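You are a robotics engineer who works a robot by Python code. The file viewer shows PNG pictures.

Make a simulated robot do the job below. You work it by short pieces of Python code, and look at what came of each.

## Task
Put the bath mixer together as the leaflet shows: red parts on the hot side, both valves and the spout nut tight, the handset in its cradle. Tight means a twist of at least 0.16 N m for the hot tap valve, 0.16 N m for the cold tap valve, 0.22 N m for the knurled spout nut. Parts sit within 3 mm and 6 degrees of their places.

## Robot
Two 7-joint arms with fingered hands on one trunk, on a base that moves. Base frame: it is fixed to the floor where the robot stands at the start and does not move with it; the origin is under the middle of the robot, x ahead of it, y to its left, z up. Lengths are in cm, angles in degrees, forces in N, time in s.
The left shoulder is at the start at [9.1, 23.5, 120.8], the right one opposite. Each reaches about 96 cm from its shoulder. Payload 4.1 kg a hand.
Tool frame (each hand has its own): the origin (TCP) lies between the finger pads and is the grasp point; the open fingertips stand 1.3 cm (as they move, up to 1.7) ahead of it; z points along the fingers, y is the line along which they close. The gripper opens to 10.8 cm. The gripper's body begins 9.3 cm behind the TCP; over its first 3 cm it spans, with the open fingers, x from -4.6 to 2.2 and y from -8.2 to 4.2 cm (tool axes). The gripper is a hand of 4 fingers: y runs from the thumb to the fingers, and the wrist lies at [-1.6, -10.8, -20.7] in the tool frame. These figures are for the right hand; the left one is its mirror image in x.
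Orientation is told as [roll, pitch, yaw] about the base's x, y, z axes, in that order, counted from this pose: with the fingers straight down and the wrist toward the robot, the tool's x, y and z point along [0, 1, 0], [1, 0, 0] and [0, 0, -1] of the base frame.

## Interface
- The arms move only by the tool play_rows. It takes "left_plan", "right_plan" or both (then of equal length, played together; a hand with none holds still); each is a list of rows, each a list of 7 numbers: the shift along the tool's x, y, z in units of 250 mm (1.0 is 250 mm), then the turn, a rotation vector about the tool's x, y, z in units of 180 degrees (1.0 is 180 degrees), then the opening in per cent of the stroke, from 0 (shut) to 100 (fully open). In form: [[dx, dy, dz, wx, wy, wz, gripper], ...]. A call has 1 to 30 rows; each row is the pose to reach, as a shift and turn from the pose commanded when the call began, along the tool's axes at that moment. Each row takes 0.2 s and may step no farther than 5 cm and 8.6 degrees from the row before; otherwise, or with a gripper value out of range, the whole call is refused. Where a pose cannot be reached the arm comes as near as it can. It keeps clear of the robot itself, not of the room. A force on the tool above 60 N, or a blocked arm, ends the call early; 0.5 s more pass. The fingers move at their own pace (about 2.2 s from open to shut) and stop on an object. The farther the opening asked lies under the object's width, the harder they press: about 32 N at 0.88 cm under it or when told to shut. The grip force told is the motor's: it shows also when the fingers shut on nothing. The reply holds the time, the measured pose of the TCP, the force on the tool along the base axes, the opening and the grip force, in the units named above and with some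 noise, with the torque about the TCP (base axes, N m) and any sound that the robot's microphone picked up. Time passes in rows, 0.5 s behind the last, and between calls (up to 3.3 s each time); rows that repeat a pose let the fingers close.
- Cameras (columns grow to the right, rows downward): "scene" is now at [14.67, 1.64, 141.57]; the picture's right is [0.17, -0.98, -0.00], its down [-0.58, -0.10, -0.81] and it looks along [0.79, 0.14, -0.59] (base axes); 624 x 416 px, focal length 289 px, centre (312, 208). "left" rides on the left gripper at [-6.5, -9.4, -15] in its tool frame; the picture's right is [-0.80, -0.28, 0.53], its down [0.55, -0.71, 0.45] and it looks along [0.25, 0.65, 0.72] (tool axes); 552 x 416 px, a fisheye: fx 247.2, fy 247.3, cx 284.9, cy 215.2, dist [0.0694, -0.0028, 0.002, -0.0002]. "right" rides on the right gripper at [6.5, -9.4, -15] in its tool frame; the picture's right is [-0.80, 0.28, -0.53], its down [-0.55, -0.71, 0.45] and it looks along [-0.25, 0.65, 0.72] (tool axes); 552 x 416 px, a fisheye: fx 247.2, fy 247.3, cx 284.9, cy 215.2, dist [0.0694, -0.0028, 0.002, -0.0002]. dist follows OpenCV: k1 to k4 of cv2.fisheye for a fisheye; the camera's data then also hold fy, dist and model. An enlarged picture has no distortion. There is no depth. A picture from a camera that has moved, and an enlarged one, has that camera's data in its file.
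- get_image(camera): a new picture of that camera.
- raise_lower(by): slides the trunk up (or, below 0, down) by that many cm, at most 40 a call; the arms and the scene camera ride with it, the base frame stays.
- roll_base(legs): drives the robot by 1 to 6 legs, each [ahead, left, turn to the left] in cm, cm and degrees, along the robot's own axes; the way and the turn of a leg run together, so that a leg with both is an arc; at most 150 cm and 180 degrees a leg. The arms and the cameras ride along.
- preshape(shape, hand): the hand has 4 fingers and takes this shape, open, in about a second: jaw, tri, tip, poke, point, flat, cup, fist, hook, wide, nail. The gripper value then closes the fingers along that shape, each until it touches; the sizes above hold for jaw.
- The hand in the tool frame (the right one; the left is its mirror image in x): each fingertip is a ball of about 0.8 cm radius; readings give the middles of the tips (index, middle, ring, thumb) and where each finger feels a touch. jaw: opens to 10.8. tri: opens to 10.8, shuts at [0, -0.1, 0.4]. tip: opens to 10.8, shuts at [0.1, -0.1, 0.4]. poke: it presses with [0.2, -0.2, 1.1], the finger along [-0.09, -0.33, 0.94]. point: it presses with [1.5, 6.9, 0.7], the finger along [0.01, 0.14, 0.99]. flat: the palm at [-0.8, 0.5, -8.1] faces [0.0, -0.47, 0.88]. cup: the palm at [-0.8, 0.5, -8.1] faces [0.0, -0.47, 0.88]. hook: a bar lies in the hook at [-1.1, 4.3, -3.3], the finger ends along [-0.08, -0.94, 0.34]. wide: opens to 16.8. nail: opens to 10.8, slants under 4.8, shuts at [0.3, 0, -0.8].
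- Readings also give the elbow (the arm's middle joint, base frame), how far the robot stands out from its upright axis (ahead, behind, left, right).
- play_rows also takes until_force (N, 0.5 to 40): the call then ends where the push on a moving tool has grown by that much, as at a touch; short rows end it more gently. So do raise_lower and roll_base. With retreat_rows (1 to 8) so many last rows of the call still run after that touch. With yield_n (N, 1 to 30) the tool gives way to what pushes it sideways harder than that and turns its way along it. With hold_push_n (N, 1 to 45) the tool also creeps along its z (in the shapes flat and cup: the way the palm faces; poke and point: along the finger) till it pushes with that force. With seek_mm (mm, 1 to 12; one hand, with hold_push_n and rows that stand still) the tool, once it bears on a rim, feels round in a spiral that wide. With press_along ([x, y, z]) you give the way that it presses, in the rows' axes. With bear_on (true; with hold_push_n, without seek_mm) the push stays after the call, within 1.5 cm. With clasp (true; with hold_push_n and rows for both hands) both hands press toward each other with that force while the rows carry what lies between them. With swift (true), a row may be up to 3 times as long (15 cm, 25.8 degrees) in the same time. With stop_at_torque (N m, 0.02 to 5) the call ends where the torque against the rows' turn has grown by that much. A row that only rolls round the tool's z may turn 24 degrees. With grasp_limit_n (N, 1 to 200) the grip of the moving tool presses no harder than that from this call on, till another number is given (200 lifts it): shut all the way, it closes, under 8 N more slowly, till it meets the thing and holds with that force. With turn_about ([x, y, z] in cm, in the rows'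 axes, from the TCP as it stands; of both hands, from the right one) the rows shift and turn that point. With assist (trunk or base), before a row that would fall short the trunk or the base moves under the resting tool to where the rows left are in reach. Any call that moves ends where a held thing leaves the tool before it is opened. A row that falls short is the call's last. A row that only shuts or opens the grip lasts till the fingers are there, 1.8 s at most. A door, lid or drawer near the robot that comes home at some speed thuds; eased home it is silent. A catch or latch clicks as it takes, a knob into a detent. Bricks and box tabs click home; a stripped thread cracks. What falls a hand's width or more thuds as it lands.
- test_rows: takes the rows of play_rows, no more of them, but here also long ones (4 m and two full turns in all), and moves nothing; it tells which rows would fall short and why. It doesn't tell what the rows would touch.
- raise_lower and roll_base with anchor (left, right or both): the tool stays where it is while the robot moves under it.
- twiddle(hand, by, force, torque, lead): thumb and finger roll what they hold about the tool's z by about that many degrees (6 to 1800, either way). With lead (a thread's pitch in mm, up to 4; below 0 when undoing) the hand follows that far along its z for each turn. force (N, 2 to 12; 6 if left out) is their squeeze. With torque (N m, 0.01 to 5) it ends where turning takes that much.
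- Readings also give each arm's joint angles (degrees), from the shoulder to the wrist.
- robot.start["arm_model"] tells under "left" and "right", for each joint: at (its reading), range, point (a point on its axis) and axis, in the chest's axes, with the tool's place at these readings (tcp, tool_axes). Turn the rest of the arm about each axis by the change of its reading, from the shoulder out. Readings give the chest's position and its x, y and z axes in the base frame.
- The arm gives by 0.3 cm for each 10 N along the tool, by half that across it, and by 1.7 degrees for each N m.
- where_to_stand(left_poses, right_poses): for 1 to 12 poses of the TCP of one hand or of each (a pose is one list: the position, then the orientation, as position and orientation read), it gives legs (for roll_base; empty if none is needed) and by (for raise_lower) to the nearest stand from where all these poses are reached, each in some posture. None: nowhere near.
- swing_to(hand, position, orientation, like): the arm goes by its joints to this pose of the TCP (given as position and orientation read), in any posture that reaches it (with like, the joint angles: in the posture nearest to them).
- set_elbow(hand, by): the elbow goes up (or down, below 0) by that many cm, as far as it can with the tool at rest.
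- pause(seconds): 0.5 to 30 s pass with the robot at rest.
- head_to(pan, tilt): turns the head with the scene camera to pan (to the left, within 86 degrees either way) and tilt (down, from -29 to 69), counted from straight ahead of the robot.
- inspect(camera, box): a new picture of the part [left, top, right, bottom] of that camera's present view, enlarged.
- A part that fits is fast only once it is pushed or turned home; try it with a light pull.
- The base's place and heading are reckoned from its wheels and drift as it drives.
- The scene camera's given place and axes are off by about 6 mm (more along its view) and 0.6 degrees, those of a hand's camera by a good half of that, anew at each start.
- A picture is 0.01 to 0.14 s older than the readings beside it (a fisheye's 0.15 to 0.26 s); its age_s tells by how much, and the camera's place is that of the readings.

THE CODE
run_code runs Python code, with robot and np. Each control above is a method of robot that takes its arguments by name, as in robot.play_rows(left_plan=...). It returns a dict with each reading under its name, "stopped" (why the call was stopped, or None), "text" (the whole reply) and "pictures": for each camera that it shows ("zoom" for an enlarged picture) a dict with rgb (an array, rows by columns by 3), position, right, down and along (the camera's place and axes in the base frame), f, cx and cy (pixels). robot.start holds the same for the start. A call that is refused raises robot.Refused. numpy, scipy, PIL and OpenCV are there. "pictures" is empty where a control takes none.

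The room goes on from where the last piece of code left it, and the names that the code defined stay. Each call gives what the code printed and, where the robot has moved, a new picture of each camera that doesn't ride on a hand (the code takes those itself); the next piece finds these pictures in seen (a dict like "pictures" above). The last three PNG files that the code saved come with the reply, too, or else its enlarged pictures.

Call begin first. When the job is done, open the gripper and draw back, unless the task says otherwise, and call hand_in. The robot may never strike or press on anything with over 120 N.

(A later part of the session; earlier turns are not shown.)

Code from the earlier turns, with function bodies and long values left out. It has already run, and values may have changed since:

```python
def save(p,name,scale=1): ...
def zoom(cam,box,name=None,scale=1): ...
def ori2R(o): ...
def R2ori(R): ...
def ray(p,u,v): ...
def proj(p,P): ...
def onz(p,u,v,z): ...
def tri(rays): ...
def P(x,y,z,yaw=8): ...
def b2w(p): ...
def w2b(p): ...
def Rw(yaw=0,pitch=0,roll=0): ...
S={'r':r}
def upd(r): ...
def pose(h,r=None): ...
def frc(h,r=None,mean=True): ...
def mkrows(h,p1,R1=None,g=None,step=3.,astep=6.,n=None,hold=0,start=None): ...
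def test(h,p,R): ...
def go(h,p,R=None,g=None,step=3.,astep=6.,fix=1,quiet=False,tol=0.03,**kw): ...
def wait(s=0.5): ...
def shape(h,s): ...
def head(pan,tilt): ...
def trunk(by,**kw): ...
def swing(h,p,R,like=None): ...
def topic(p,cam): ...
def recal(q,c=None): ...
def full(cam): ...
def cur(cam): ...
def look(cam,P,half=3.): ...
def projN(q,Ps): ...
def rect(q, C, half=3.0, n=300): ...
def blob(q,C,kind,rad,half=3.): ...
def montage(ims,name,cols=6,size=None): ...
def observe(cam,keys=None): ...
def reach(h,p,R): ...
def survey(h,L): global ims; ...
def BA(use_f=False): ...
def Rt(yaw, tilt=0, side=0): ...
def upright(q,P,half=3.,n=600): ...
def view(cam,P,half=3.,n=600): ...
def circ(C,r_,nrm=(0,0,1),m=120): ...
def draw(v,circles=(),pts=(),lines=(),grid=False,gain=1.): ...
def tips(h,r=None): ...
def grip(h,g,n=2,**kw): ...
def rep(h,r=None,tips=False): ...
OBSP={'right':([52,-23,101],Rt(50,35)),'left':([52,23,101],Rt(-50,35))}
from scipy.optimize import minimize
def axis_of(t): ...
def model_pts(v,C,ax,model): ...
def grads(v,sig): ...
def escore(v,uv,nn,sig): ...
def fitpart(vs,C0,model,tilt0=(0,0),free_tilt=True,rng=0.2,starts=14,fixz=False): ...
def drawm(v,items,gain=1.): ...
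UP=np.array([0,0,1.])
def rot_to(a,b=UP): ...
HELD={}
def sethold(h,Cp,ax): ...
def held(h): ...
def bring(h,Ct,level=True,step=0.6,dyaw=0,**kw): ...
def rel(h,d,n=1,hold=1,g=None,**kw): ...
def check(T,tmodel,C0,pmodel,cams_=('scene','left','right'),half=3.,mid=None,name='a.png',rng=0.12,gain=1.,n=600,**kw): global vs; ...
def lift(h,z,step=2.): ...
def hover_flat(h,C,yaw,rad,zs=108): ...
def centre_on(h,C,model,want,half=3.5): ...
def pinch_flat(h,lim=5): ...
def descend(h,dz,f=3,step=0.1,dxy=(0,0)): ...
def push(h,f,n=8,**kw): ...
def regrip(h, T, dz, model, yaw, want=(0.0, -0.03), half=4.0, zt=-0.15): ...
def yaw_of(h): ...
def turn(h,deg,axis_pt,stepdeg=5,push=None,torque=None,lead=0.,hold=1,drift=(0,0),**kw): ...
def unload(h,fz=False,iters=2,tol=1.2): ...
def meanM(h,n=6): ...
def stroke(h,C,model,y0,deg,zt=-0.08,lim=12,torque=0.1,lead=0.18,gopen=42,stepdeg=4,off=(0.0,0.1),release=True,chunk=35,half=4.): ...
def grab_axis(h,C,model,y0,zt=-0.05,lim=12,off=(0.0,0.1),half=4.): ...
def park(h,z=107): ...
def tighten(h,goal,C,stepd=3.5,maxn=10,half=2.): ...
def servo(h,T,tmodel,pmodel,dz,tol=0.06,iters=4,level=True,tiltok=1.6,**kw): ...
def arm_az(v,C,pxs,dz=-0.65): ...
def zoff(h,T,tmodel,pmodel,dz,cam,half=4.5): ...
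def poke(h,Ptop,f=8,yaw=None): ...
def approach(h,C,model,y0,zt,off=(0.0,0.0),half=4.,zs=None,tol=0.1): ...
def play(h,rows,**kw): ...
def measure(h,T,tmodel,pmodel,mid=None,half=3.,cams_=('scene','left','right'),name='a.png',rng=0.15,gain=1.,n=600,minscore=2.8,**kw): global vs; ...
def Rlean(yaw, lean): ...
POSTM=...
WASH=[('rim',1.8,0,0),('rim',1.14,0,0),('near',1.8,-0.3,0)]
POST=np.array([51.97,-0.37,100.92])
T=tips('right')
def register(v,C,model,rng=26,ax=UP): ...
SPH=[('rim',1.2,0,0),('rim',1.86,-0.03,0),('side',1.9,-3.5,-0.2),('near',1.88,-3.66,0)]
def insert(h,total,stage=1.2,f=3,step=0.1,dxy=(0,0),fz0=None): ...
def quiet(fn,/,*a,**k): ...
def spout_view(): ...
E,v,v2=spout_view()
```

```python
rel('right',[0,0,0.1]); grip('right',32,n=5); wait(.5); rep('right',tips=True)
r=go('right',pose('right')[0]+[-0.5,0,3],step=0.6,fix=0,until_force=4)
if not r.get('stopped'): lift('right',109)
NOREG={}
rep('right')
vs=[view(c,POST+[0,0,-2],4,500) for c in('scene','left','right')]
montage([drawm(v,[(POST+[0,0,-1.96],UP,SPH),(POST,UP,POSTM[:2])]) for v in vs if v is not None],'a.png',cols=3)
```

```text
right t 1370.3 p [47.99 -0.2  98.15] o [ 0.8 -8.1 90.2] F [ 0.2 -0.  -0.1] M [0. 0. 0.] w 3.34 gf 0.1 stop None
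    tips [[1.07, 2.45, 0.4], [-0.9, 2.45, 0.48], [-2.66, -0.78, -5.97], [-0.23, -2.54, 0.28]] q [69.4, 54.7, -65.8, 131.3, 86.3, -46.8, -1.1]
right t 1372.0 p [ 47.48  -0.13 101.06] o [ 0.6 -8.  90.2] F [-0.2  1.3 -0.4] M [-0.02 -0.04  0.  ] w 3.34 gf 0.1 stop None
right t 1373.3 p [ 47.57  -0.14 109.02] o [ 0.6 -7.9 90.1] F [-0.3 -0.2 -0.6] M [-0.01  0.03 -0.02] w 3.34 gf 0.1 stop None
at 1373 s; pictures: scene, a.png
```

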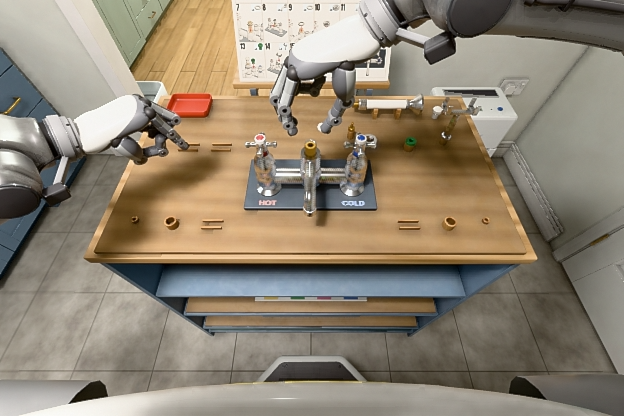

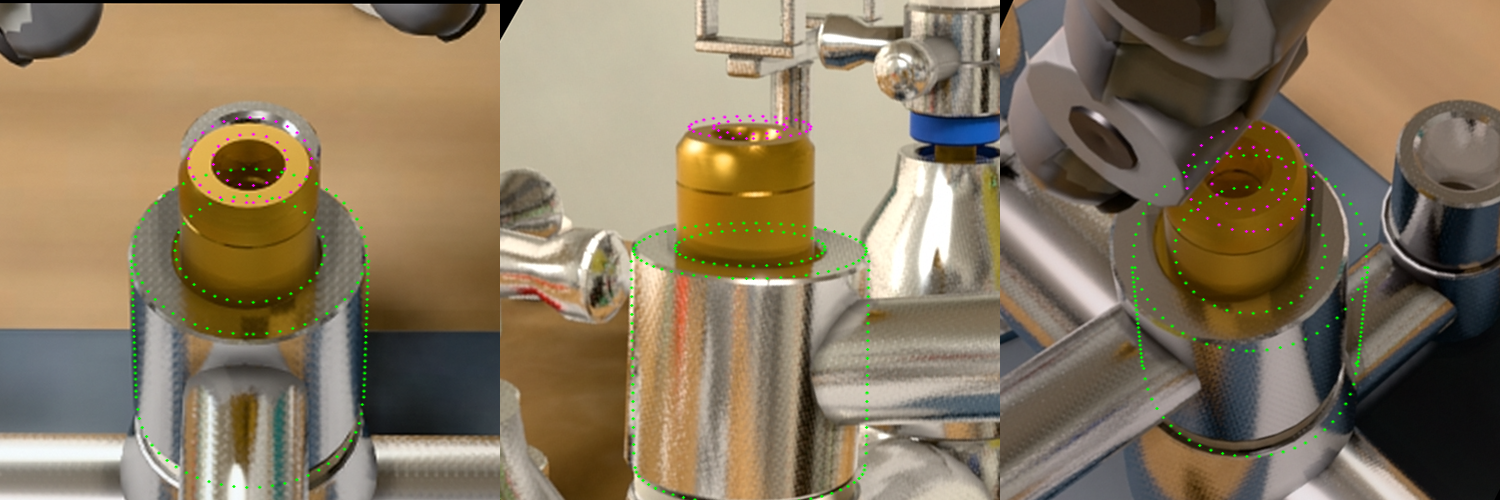

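```python
go('right',[62,-8,111],Rw(50),fix=0,quiet=True)
shape('right','nail'); grip('right',42,n=6)
go('right',[69,-5,108],Rw(20),fix=0); print(S['r']['right_elbow']); rep('right',tips=True)
wB=np.array([72.56,-4.11,87.45])
ims=[]
for P,hf in [((70,-10.4,90),4),((67,-14,88),3.5),((65.5,-24,89),3.5)]:
    for c in ('scene','right'):
        v=view(c,np.array(P),hf,500); ims.append(v['rgb'] if v is not None else np.zeros((500,500,3),np.uint8))
montage([ims[0],ims[2],ims[4],ims[1],ims[3],ims[5]],'a.png',cols=3)
```

```text
right t 1380.2 p [ 69.13  -4.88 108.17] o [-0.3  0.  20.3] F [0.4 0.1 0.6] M [-0.03 -0.01 -0.04] w 4.57 gf 0.1 stop None
[73.14, -34.09, 125.15]
right t 1380.2 p [ 69.13  -4.88 108.17] o [-0.3  0.  20.3] F [0.4 0.1 0.6] M [-0.03 -0.01 -0.04] w 4.57 gf 0.1 stop None
    tips [[0.02, 3.02, -0.78], [-0.97, -0.45, -5.12], [-2.66, -0.78, -5.97], [-0.17, -3.09, -0.92]] q [87.7, 49.3, -71.9, 108.6, 64.7, -70.8, 62.6]
at 1380 s; pictures: scene, a.png
```

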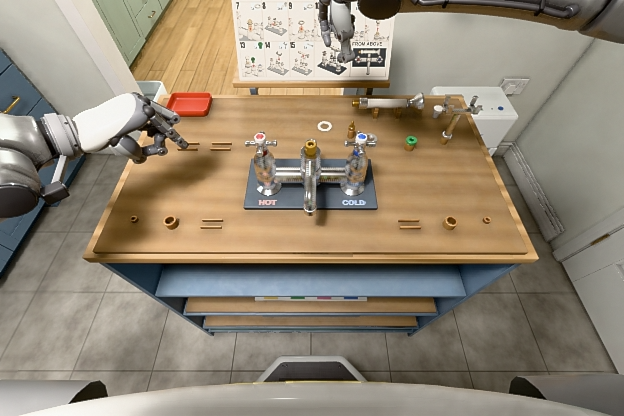

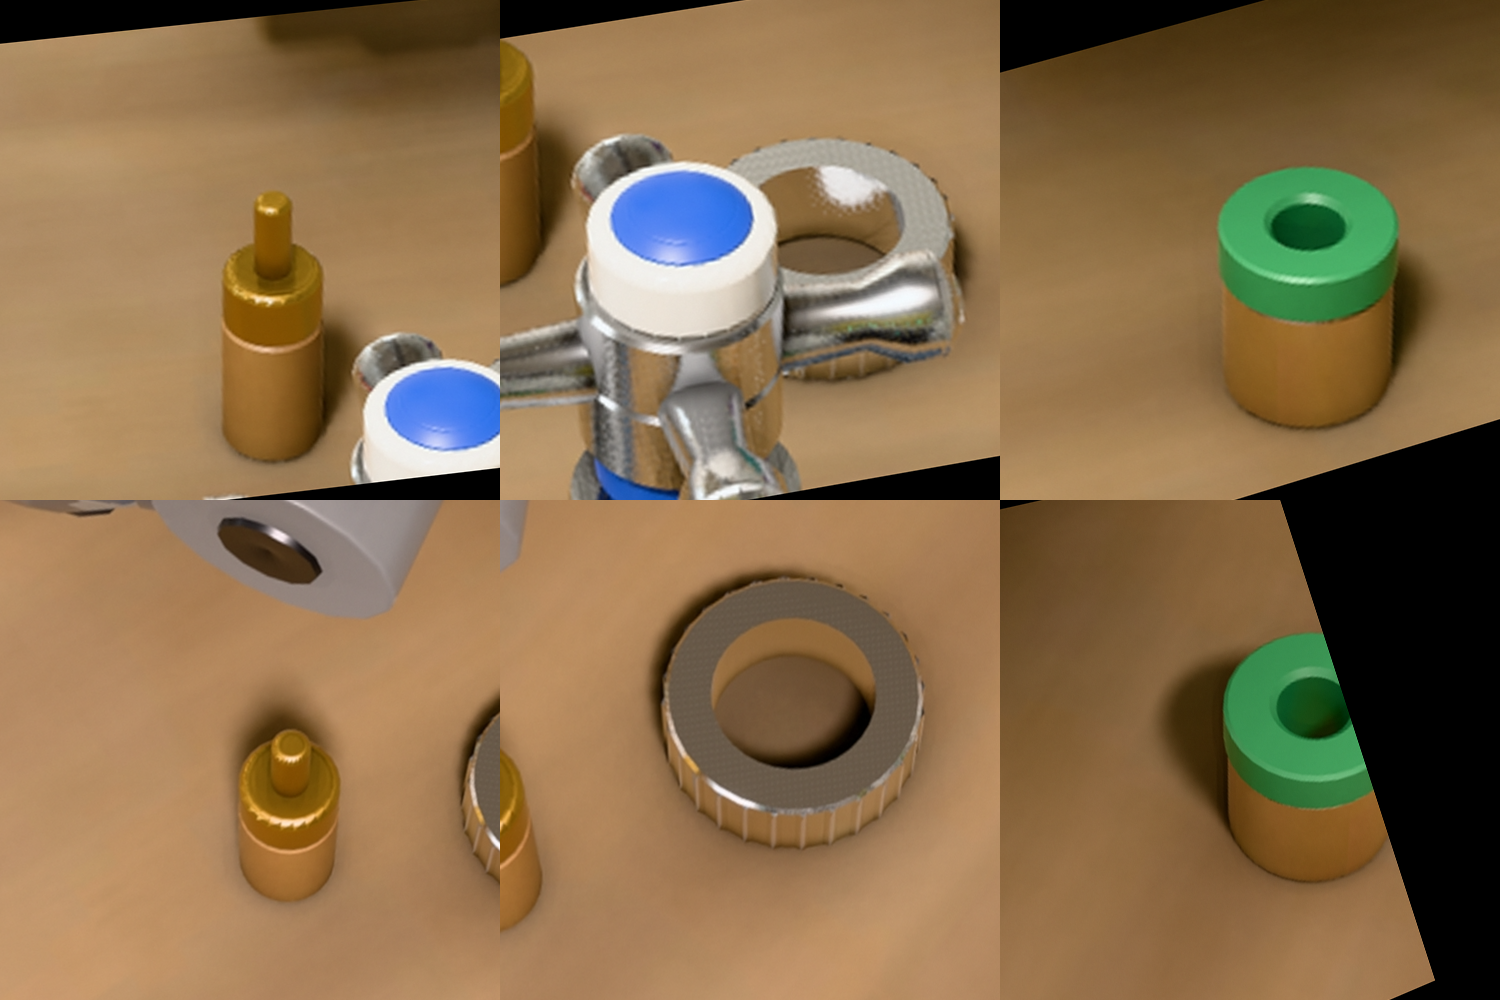

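```python
V={}
for nm,P,hf in [('div',(70,-10.4,90),4),('nut',(67,-14,88),3.5),('bush',(65.5,-24,89),3.5)]:
    V[nm]=[view(c,np.array(P),hf,500) for c in ('scene','right')]
montage([V['div'][0]['rgb'],V['nut'][0]['rgb'],V['bush'][0]['rgb'],V['div'][1]['rgb'],V['nut'][1]['rgb'],V['bush'][1]['rgb']],'a.png',cols=3)
```

```text
at 1380 s; pictures: a.png
```

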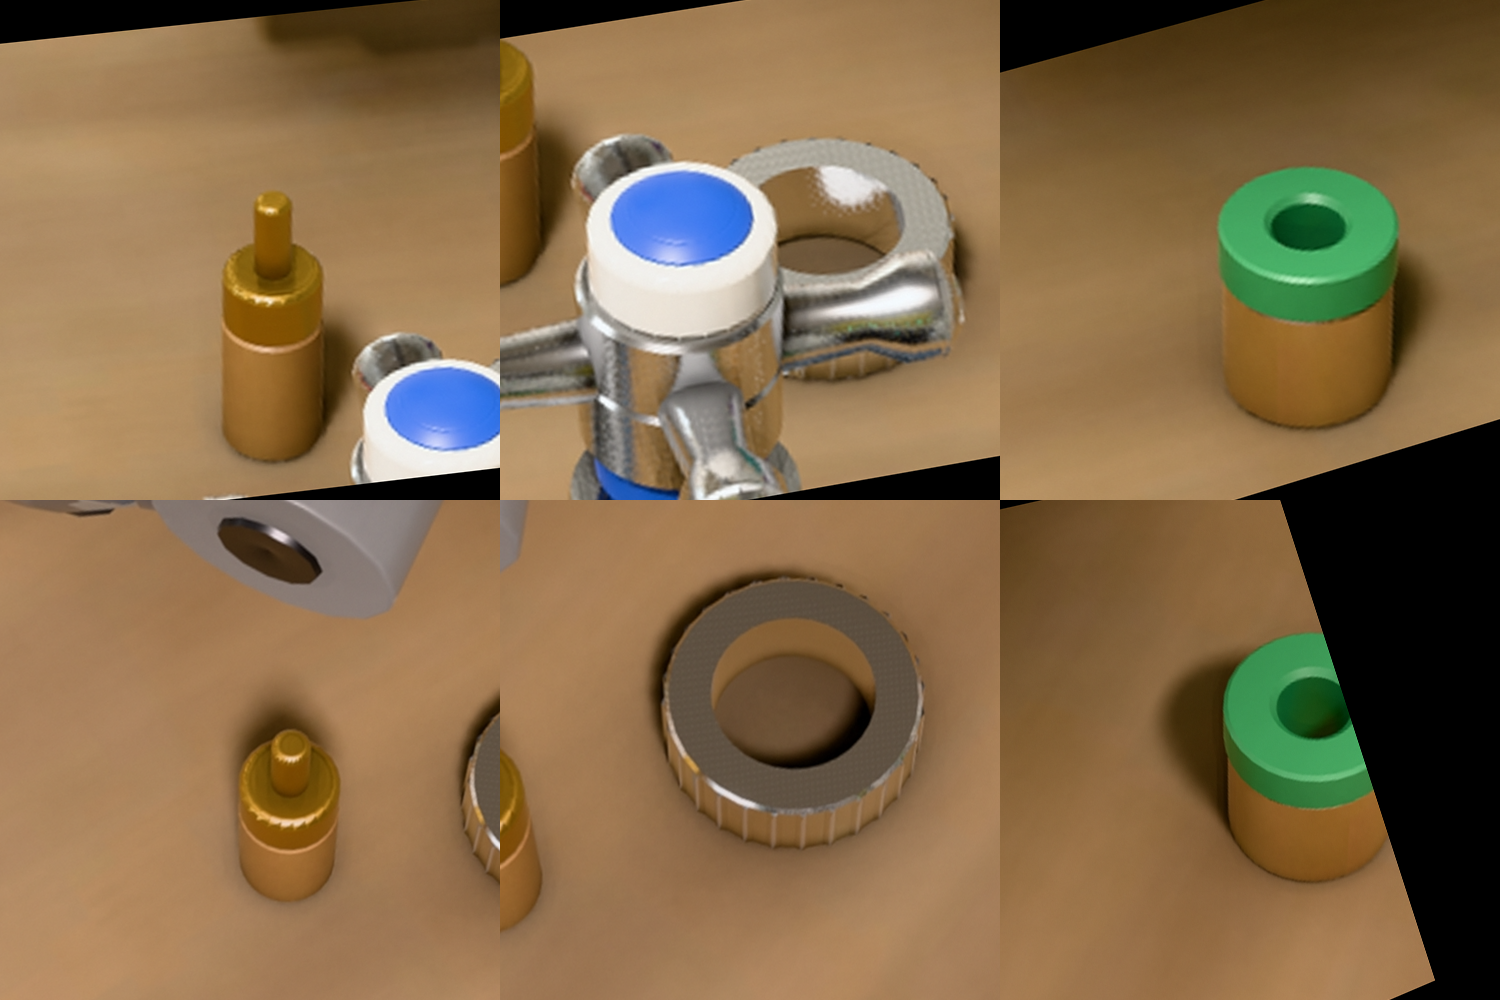

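```python
def T2(nm,a,b): return tri([ray(V[nm][0],*a),ray(V[nm][1],*b)])
print('pin top',T2('div',(272.5,201),(291,244)))
print('collar top',T2('div',(272.5,272),(290,277)))
print('nut top',T2('nut',(328,220),(293,193)))
print('bush top',T2('bush',(308,222),(313,207)))
def fitdims(vs,C0,mk,d0,sig=(2.5,1.2),st=0.05):
    x=np.r_[C0,d0]
    for s in sig:
        def cost(x): return -sum(escore(v,*model_pts(v,x[:3],UP,mk(x[3:])),s) for v in vs)/len(vs)
        r=minimize(cost,x,method='Nelder-Mead',options=dict(initial_simplex=x+np.vstack([np.zeros(len(x)),np.eye(len(x))*st]),xatol=.002,fatol=1e-3,maxfev=900)); x=r.x
    return x[:3],x[3:],-r.fun
ims=[]
C0=T2('div',(272.5,272),(290,277))[0]
mkd=lambda d:[('far',0.72,-0.03,0),('side',0.8,-1.0,-0.15),('near',0.8,-d[0],0),('side',0.29,0.1,d[1]-0.1),('far',0.25,d[1],0),('near',0.8,-d[2],0)]
C,d,f=fitdims(V['div'],C0,mkd,[1.1,1.45,3.5]); print('div',C,d,f); DIVC=C; ims+=[drawm(v,[(C,UP,mkd(d))]) for v in V['div']]
C0=T2('nut',(328,220),(293,193))[0]
mkn=lambda d:[('rim',d[0],0,0),('far',d[1],-0.05,0),('near',d[1],-d[2],0),('far',d[0],-d[2],0)]
C,d,f=fitdims(V['nut'],C0,mkn,[1.13,1.8,1.3]); print('nut',C,d,f); NUTC=C; ims+=[drawm(v,[(C,UP,mkn(d))]) for v in V['nut']]
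C0=T2('bush',(308,222),(313,207))[0]
mkb=lambda d:[('rim',d[0],-0.08,0),('far',d[1],-0.05,0),('near',d[1],-d[2],0),('near',1.2,-d[3],0)]
C,d,f=fitdims(V['bush'],C0,mkb,[.53,1.25,.8,2.8]); print('bush',C,d,f); BUSHC=C; ims+=[drawm(v,[(C,UP,mkb(d))]) for v in V['bush']]
montage([ims[i] for i in (0,2,4,1,3,5)],'a.png',cols=3)
```

```text
pin top (array([ 69.118, -10.577,  91.664]), [0.030955728640871805, 0.030955728640873717])
collar top (array([ 69.182, -10.614,  90.168]), [0.009156605754259866, 0.009156605754265981])
nut top (array([ 66.961, -15.044,  88.299]), [0.08771202300001307, 0.08771202300000494])
bush top (array([ 64.73 , -24.486,  89.854]), [0.07110605419102613, 0.07110605419103241])
div [ 69.17  -10.603  90.29 ] [1.123 1.343 3.458] 4.756077010730916
nut [ 66.961 -15.008  88.366] [1.157 1.791 1.418] 3.6962957871945905
bush [ 64.746 -24.483  89.885] [0.466 1.234 0.805 2.821] 4.3123160055803655
at 1380 s; pictures: a.png
```

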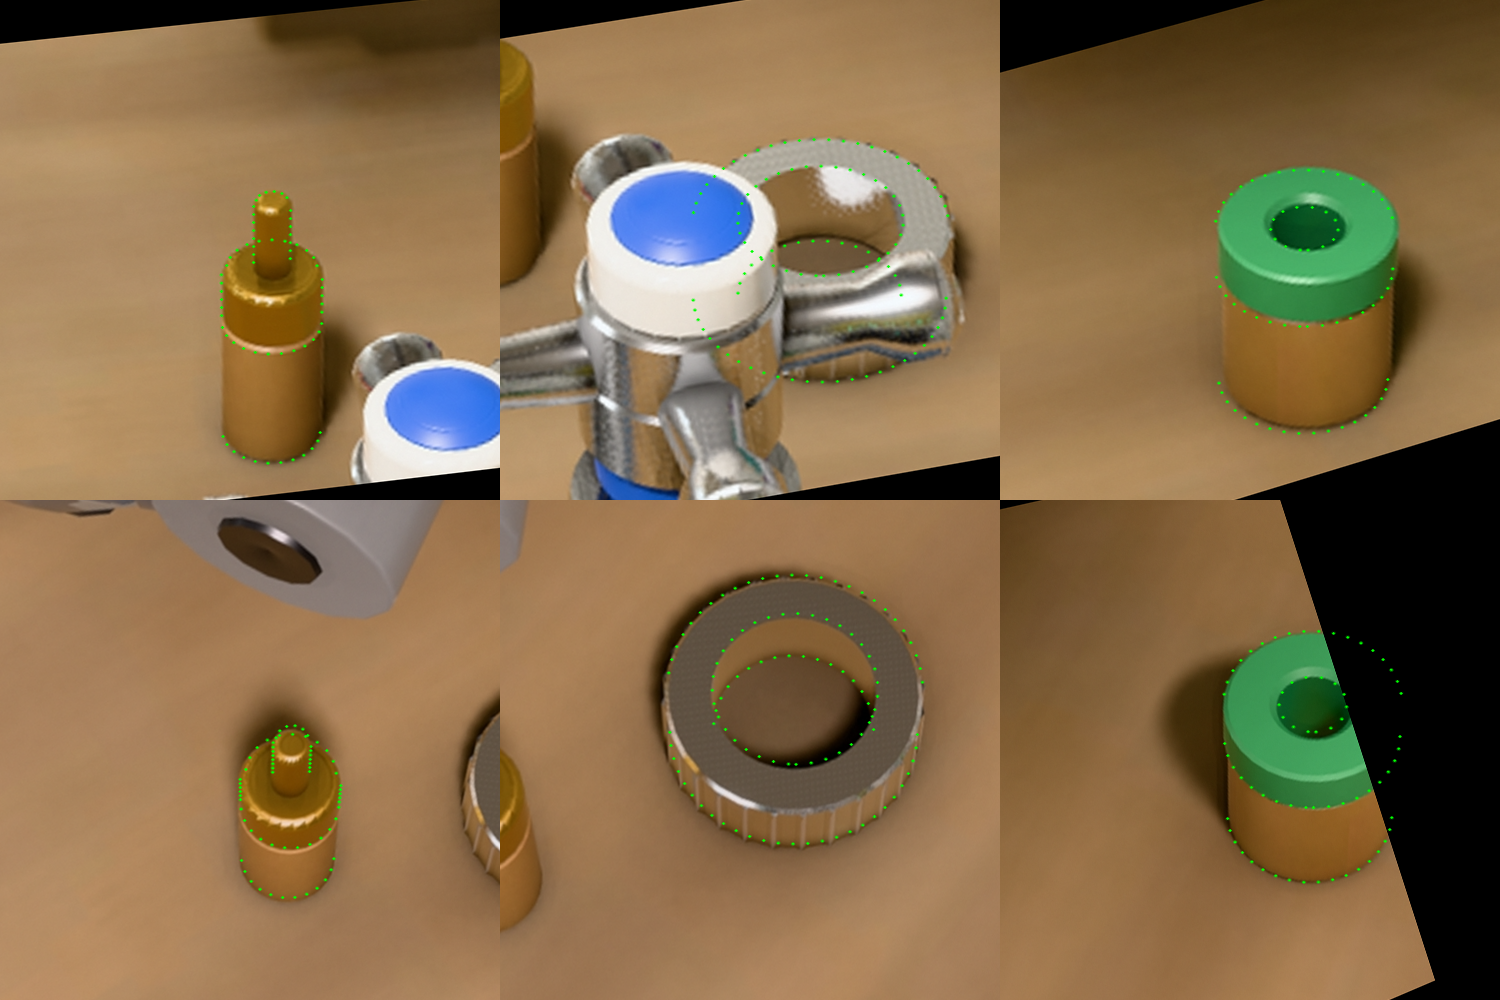

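```python
NUT=[('rim',1.15,0,0),('far',1.79,-0.05,0),('near',1.79,-1.4,0),('far',1.15,-1.4,0),('side',1.81,-1.3,-0.15)]
hover_flat('right',wB,20,1.8,zs=104)
d,im=centre_on('right',wB,WASH,(0.08,0)); print(d); save(im,'b.png')
```

```text
right t 1384.7 p [72.55 -4.25 87.53] o [-0.1 -0.3 20.3] F [-0.4  0.2  0.3] M [-0.01 -0.02  0.  ] w 4.53 gf 0.1 stop None
right t 1385.2 p [72.55 -4.24 87.55] o [-0.1 -0.3 20.3] F [-0.3 -0.1  0.2] M [ 0.01  0.01 -0.01] w 4.53 gf 0.1 stop None
    tips [[0.02, 3.02, -0.78], [-0.97, -0.45, -5.12], [-2.66, -0.78, -5.97], [-0.17, -3.09, -0.92]] q [71.7, 39.8, -80.5, 96.7, 44.4, -57.4, 65.0]
[73.39, -31.97, 112.75]
in tool [0.1 0.1 0.1] score 6.15 world [72.61 -4.11 87.45]
[0.085 0.051 0.   ]
Traceback (most recent call last):
  File "code115", line 4, in <module>
    d,im=centre_on('right',wB,WASH,(0.08,0)); print(d); save(im,'b.png')
                                                        ~~~~^^^^^^^^^^^^
  File "code1", line 5, in save
    im=Image.fromarray(p['rgb'])
                       ~^^^^^^^
IndexError: only integers, slices (`:`), ellipsis (`...`), numpy.newaxis (`None`) and integer or boolean arrays are valid indices
at 1385 s; pictures: scene, a.png
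```

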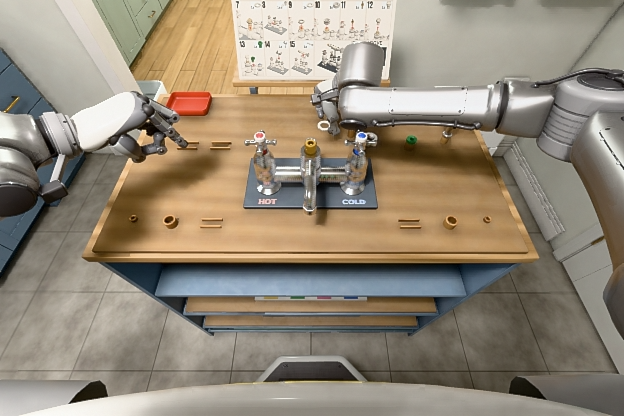

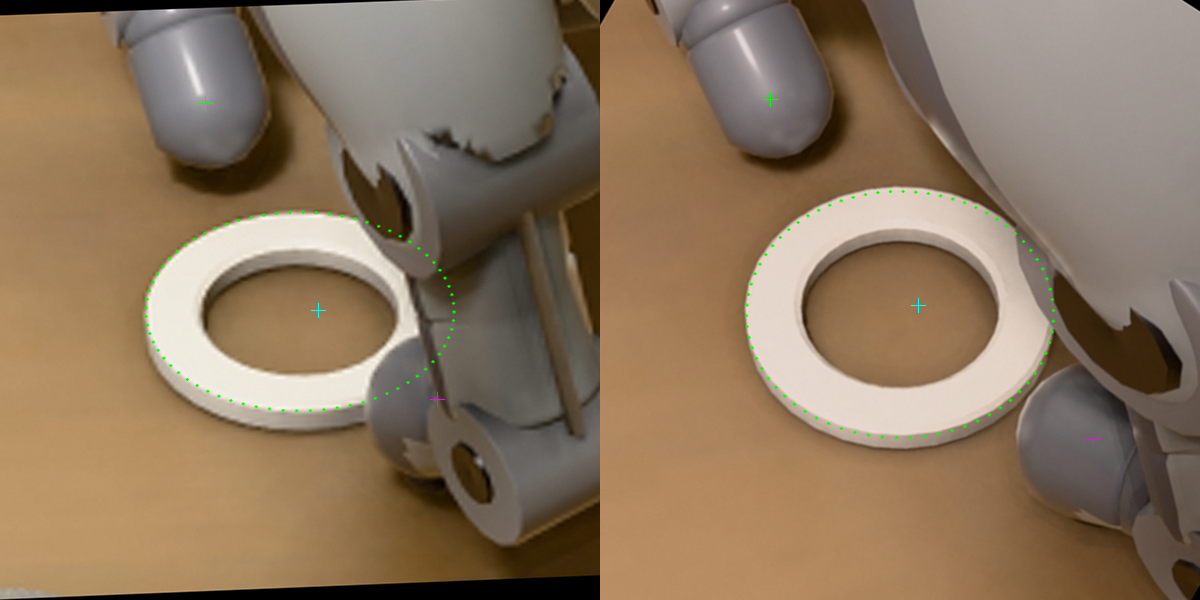

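```python
pinch_flat('right')
p,R=pose('right'); C0=p+R@np.array([0.3,0,0.])
vs=[view(c,C0,3.5) for c in('scene','right')]
C1,a1,f=fitpart(vs,C0,WASH); print(R.T@(C1-p),np.degrees(a1[:2]),f); sethold('right',C1,a1)
montage([drawm(v,[(C1,a1,WASH)]) for v in vs],'a.png')
```

```text
right t 1386.8 p [72.4  -4.32 87.24] o [-0.1 -0.4 20.3] F [-0.   0.1  1.5] M [ 0.    0.03 -0.01] w 4.54 gf 0.0 stop None
    | right_touch: [[0.36, 2.84, 0.14], -, -, [0.39, -2.8, 0.14]]
right t 1389.0 p [72.42 -4.27 87.27] o [-0.1 -0.4 20.3] F [ 0.2 -0.2  3.2] M [ 0.05 -0.02 -0.02] w 2.92 gf 5.2 stop None
    | right_touch: [[0.24, 1.81, -0.21], -, -, [0.03, -1.78, -0.16]]
right t 1390.7 p [72.34 -4.4  90.39] o [-0.1 -0.3 20.3] F [-0.   0.3  0.1] M [ 0.03 -0.   -0.02] w 2.84 gf 5.0 stop None
    | right_touch: [[0.53, 1.8, 0.0], -, -, [0.12, -1.7, -0.13]]
    tips [[0.12, 2.11, -0.82], [-1.03, -0.29, -6.19], [-2.74, -0.55, -6.83], [0.01, -2.17, -0.89]] q [73.4, 41.1, -79.0, 98.5, 46.9, -59.3, 64.2]
[0.305 0.464 0.093] [ 1.077 -2.365] 3.720382051343864
at 1391 s; pictures: scene, a.png
```

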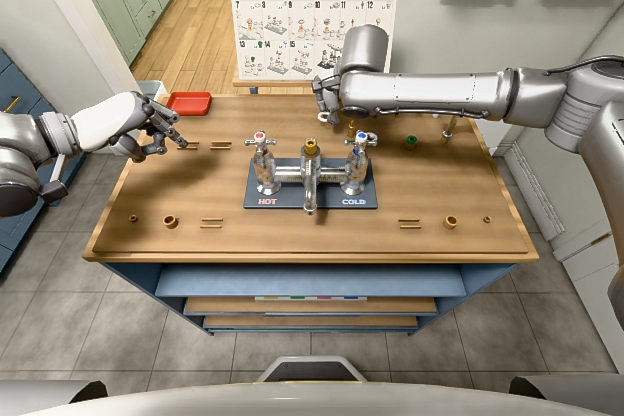

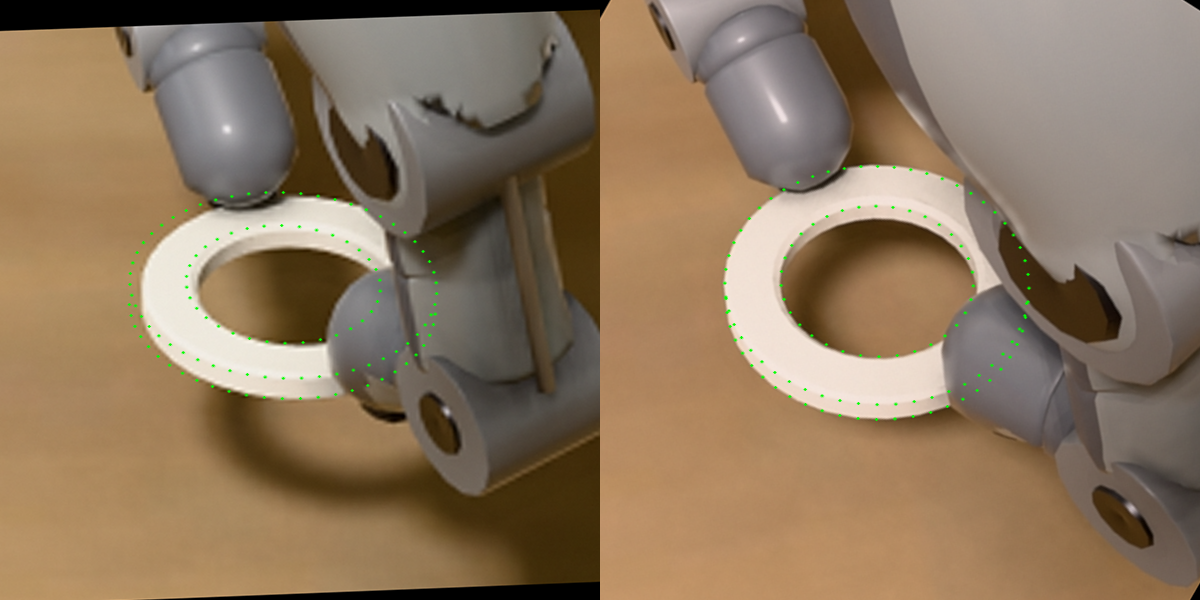

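```python
HELD['right']=(np.array([0.3,0.1,-0.05]),np.array([0,0,-1.]))
lift('right',107)
R=Rw(55); tgt=POST+[0,0,1.3]-R@HELD['right'][0]
go('right',[tgt[0],tgt[1],107],R,fix=0,quiet=True); go('right',tgt,R,step=1.2,fix=1,tol=0.1,until_force=3); wait(.5)
measure('right',POST,POSTM[:4],WASH,half=3.,rng=0.25)
```

```text
>> heard: thud t 1397.5
right t 1397.5 p [ 52.12  -0.48 102.29] o [-0.  -0.1 55. ] F [-0.  -0.7 -0.4] M [ 0.03  0.04 -0.01] w 1.29 gf 0.0 stop stopped in row 4 (right hand): the held thing left the tool; the commanded pose is now the measured one
    | heard: thud
    | stopped in row 4 (right hand): the held thing left the tool; the commanded pose is now the measured one
reg [((-0.6, 7.9), 4.5), ((-7.0, 12.9), 4.47), ((-7.4, 9.1), 3.22)] pred [-0.03  0.13  1.43] meas [0.033 0.078 1.528] tilt [ -1.4 -10.1] score 2.44
Traceback (most recent call last):
  File "code117", line 6, in <module>
    measure('right',POST,POSTM[:4],WASH,half=3.,rng=0.25)
    ~~~~~~~^^^^^^^^^^^^^^^^^^^^^^^^^^^^^^^^^^^^^^^^^^^^^^
  File "code87", line 17, in measure
    if f<minscore: raise RuntimeError('poor fit')
                   ^^^^^^^^^^^^^^^^^^^^^^^^^^^^^^
RuntimeError: poor fit
at 1398 s; pictures: scene, a.png
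```

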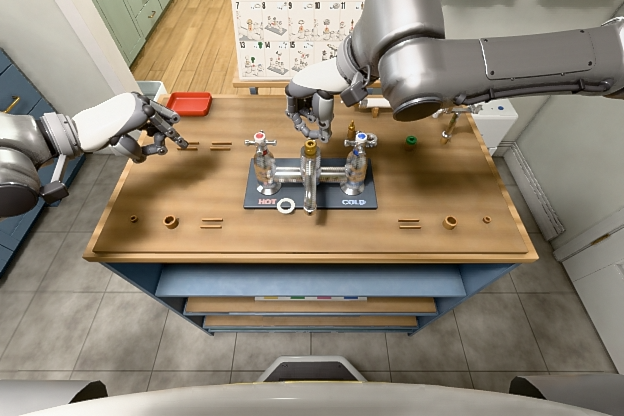

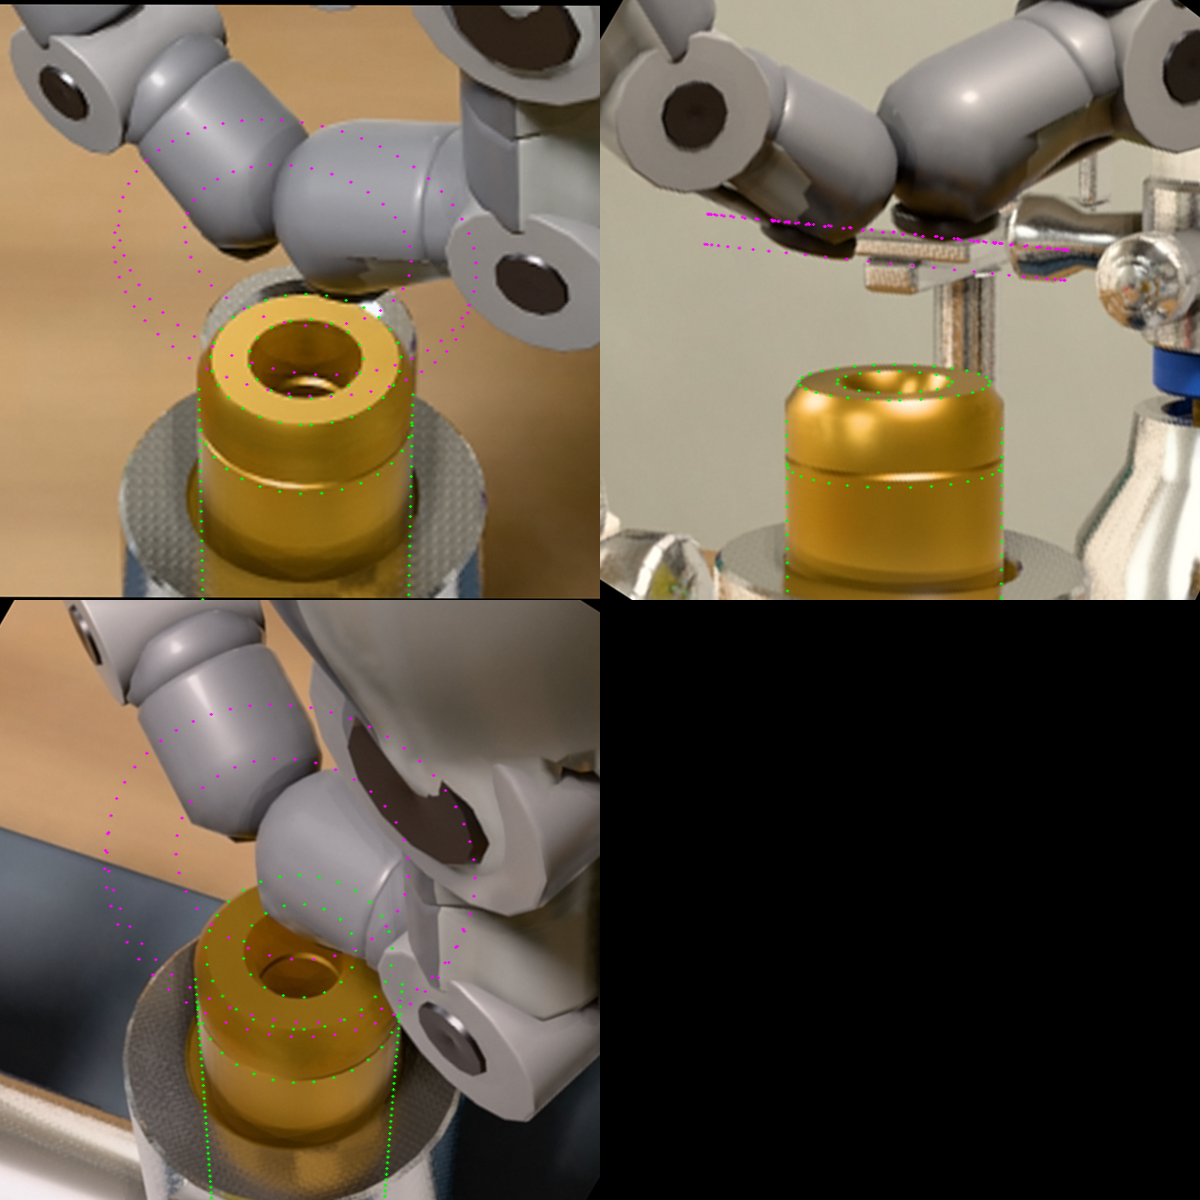

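```python
lift('right',110)
sc=robot.get_image(camera='scene')
P0=np.array([42.5,5,88.0])
vs=[view(c,P0,5,600) for c in('scene','left','right')]
montage([v['rgb'] for v in vs if v is not None],'a.png',cols=3); print([v is not None for v in vs])
```

```text
[True, True, True]
at 1400 s; pictures: scene, a.png
```

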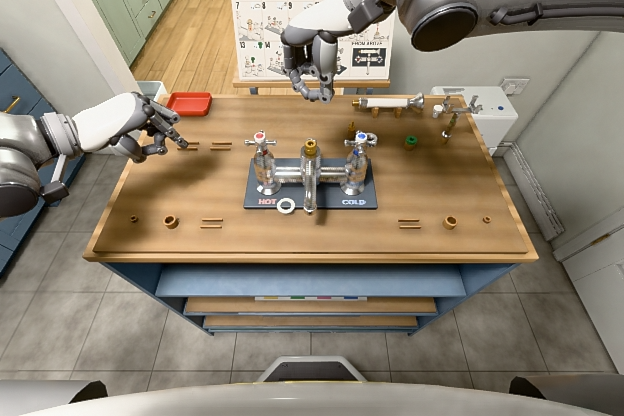

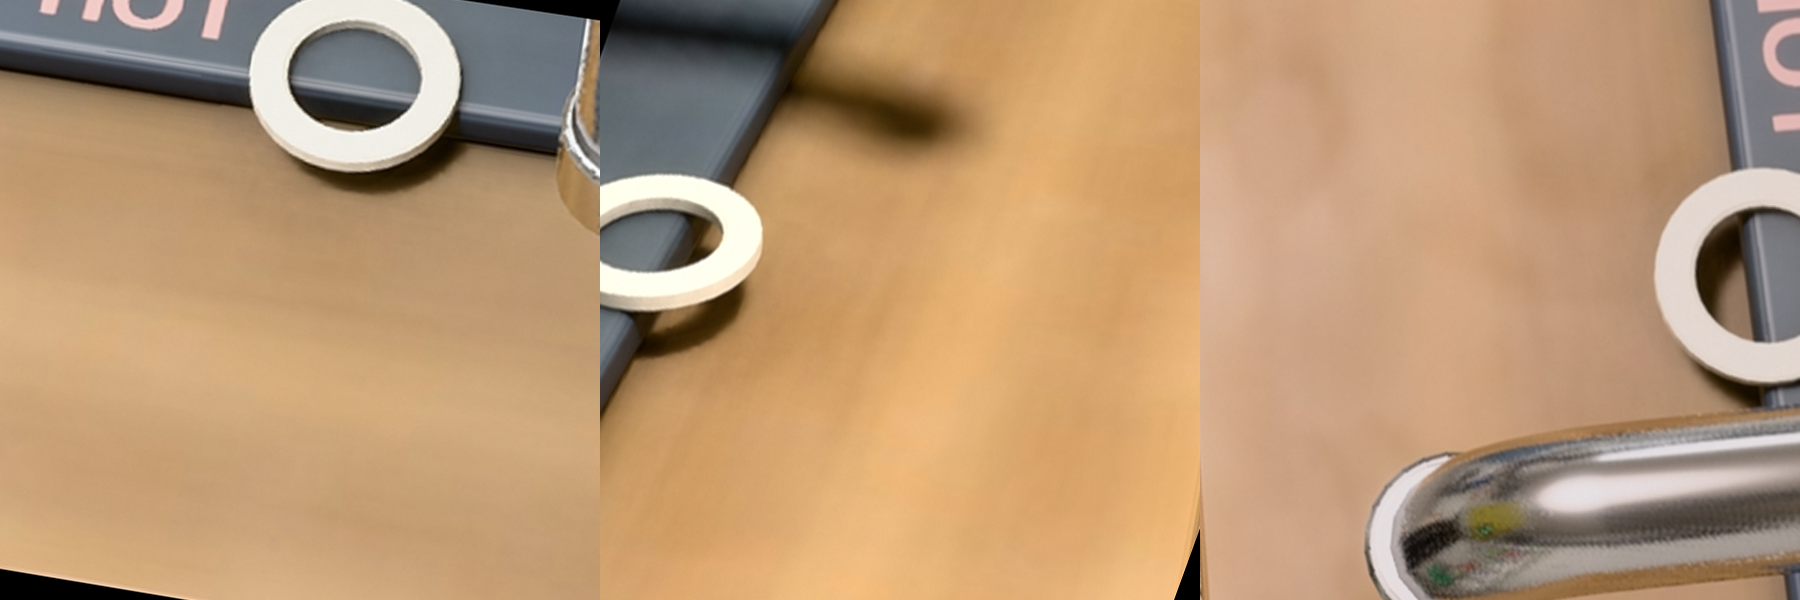

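```python
C0,e=tri([ray(vs[0],355,78),ray(vs[1],55,235),ray(vs[2],562,275)]); print(C0,e)
vs=[view(c,C0,3.5,600) for c in('scene','left','right')]
C1,a1,f=fitpart(vs,C0,WASH); print(C1,np.degrees(a1[:2]),f); wC=C1
montage([drawm(v,[(C1,a1,WASH)]) for v in vs],'a.png',cols=3)
vs2=[view(c,C0+[2,0,5],12,600) for c in('scene','left','right')]
montage([v['rgb'] for v in vs2],'b.png',cols=3)
```

```text
[46.803  4.788 88.486] [0.04821154355965706, 0.022373663622339553, 0.03730397229038714]
[46.798  4.787 88.542] [-0.285  0.204] 5.901140061523573
at 1400 s; pictures: a.png, b.png
```

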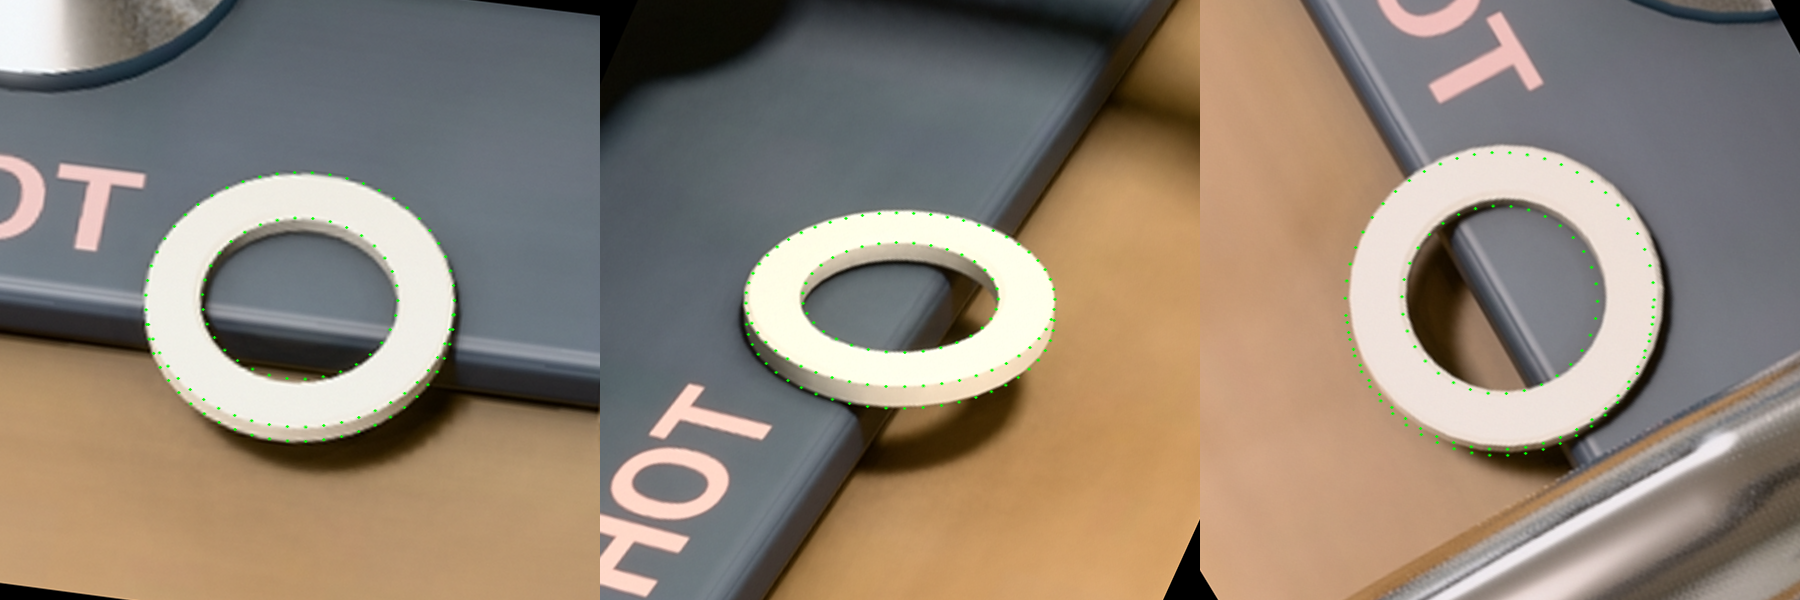

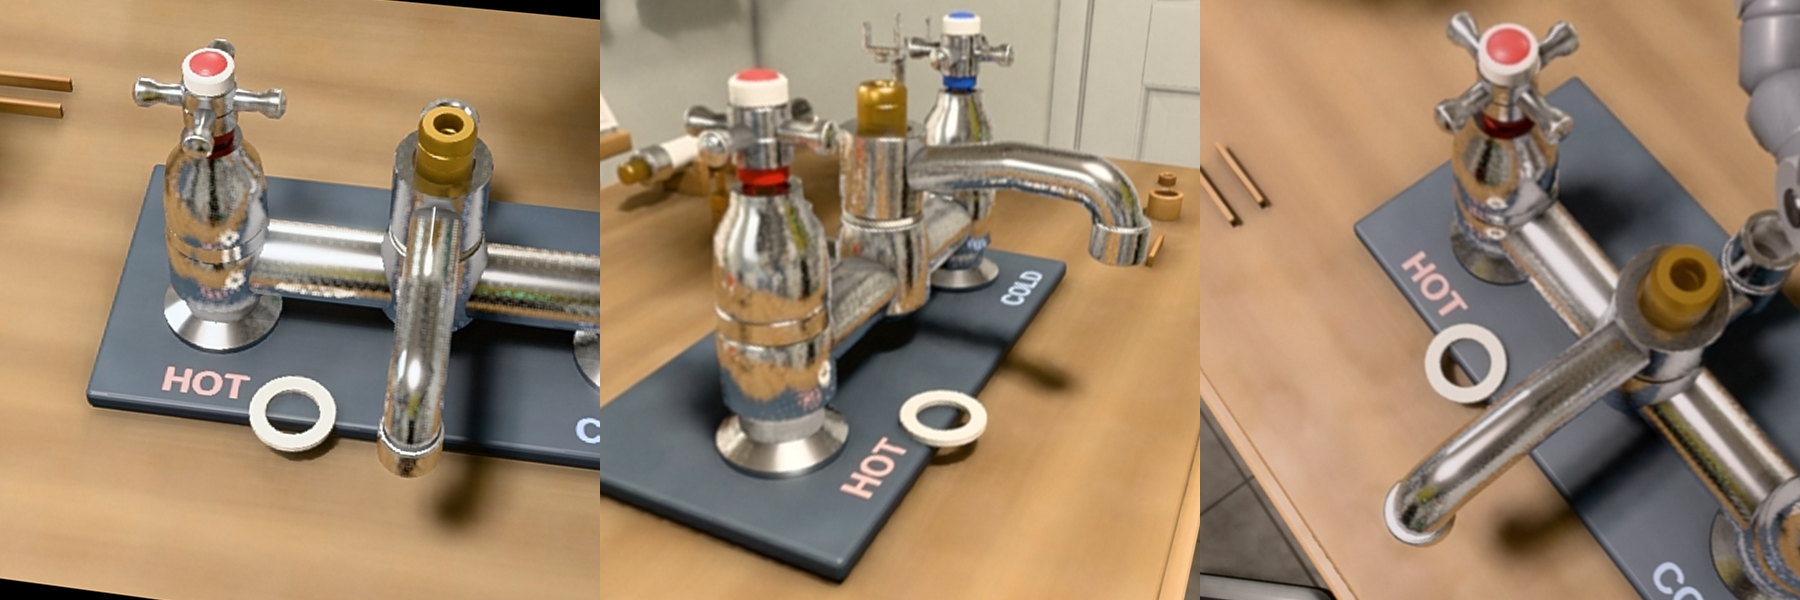

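```python
rep('left',tips=True)
RL=Rt(-35,38); tL=np.array(S['r']['left_fingertips'][0])
for b in ([47.0,4.85,92],[47.0,4.85,89.1],[45.2,6,88.0],[41.5,10.5,88.0]):
    print(test('left',np.array(b)-RL@tL,RL))
```

```text
left t 1399.5 p [ 52.    22.96 101.06] o [ -0.3 -35.  -50. ] F [0.8 0.9 0.8] M [ 0.    0.01 -0.02] w 0.0 gf 0.1 stop None
    tips [[-0.34, -0.06, 0.29], [1.05, -0.41, -5.05], [2.69, -0.88, -6.02], [-0.69, -0.34, -4.43]] q [4.2, 67.5, -6.4, 140.5, 71.5, -33.8, 2.4]
every row is in reach
left fingertips at the last pose, as now bent (base frame): [[69.5, 11.0, 92.0], [66.8, 13.8, 96.1], [66.7, 15.7, 96.5], [66.5, 12.1, 95.6]]
every row is in reach
left fingertips at the last pose, as now bent (base frame): [[69.5, 11.0, 89.1], [66.8, 13.8, 93.1], [66.7, 15.7, 93.6], [66.5, 12.1, 92.7]]
every row is in reach
left fingertips at the last pose, as now bent (base frame): [[67.5, 11.9, 88.0], [64.8, 14.6, 92.0], [64.8, 16.5, 92.5], [64.6, 13.0, 91.6]]
every row is in reach
left fingertips at the last pose, as now bent (base frame): [[63.2, 15.7, 88.0], [60.4, 18.5, 92.0], [60.4, 20.4, 92.5], [60.2, 16.8, 91.6]]
at 1400 s; pictures: scene
```

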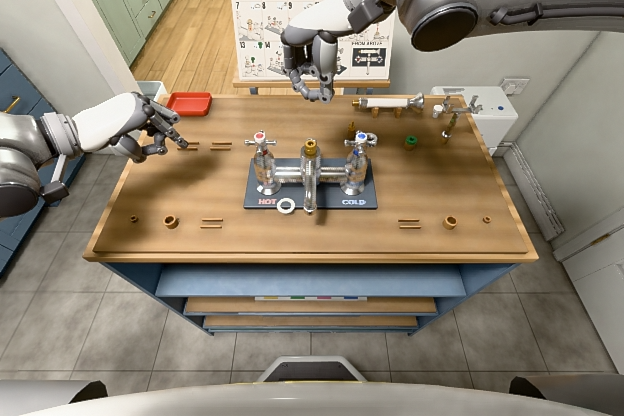

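```python
park('right',109)
RL=Rt(-30,35)
def tipgo(b,**kw): return go('left',np.array(b,float)-RL@tL,RL,**kw)
tipgo([42,18,101],fix=0,quiet=True)
r=tipgo([42,9,94],fix=0,step=1.5,until_force=4,quiet=True)
if not r.get('stopped'): r=tipgo([46.2,5.3,91.3],fix=1,tol=0.1,step=0.8,until_force=3)
wait(.5); T=tips('left'); print(T[0])
vs=[view(c,wC+[0,0,1.5],4,500) for c in('scene','left','right')]+[view(c,wC+[0,2,6],11,500) for c in('scene','left','right')]
montage([draw(v,circles=[(wC,1.8)],pts=[T[0]]) for v in vs if v is not None],'a.png',cols=3)
```

```text
left t 1406.2 p [ 45.53  20.02 101.24] o [ -0.3 -34.8 -37. ] F [ 0.2 -0.  -1.3] M [0.01 0.01 0.  ] w 0.0 gf 0.1 stop None
    | left hand out of reach, approached as far as the arm can: row 3 (row 3: joint 4 at its end (1 is at the shoulder); short by 1.7 cm and 3.0 degrees)
    tips [[-0.34, -0.06, 0.29], [1.05, -0.41, -5.05], [2.69, -0.88, -6.02], [-0.69, -0.34, -4.43]] q [30.9, 97.3, -64.6, 144.2, -39.9, -24.9, 115.5]
Traceback (most recent call last):
  File "code121", line 5, in <module>
    tipgo([42,18,101],fix=0,quiet=True)
    ~~~~~^^^^^^^^^^^^^^^^^^^^^^^^^^^^^^
  File "code121", line 4, in tipgo
    def tipgo(b,**kw): return go('left',np.array(b,float)-RL@tL,RL,**kw)
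                              ~~^^^^^^^^^^^^^^^^^^^^^^^^^^^^^^^^^^^^^^^^
  File "code11", line 46, in go
    r=play(h,rows,**kw)
  File "code87", line 6, in play
    if 'out of reach' in r['text']: rep(h,r,tips=True); raise RuntimeError('fell short')
                                                        ^^^^^^^^^^^^^^^^^^^^^^^^^^^^^^^^
RuntimeError: fell short
at 1406 s; pictures: scene
```

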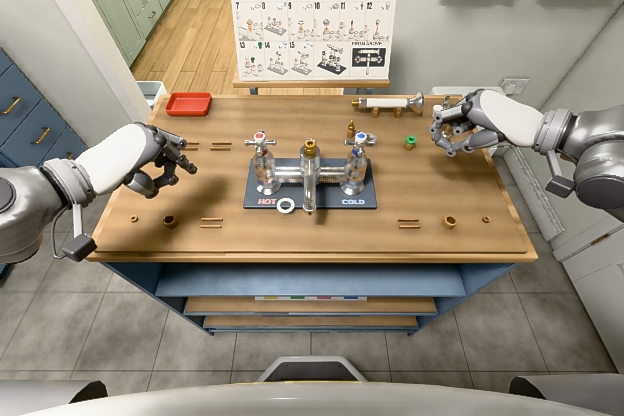

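```python
print(S['r']['left_elbow'], S['r'].get('chest_position'))
for b in ([45,17,94],[43,11,92.5],[46.2,5.3,91.3],[41.5,10.5,88.0],[41.5,10.5,92.0]):
    print(b,test('left',np.array(b)-RL@tL,RL).split('\n')[0])
```

```text
[27.99, 61.7, 122.77] None
[45, 17, 94] every row is in reach
[43, 11, 92.5] left hand would fall short: row 1, 2 (row 1: joint 3, 4 at its end (1 is at the shoulder); short by 1.0 cm and 1.0 degrees; the last pose is in reach with the trunk moved by 5.0 cm; with assist the robot looks for a place from which the rows are in reach)
[46.2, 5.3, 91.3] every row is in reach
[41.5, 10.5, 88.0] every row is in reach
[41.5, 10.5, 92.0] left hand would fall short: row 1, 2 (row 1: joint 3, 4 at its end (1 is at the shoulder); short by 2.2 cm and 1.0 degrees; the last pose is in reach with the trunk moved by 5.0 cm; with assist the robot looks for a place from which the rows are in reach)
at 1406 s; pictures: scene
```

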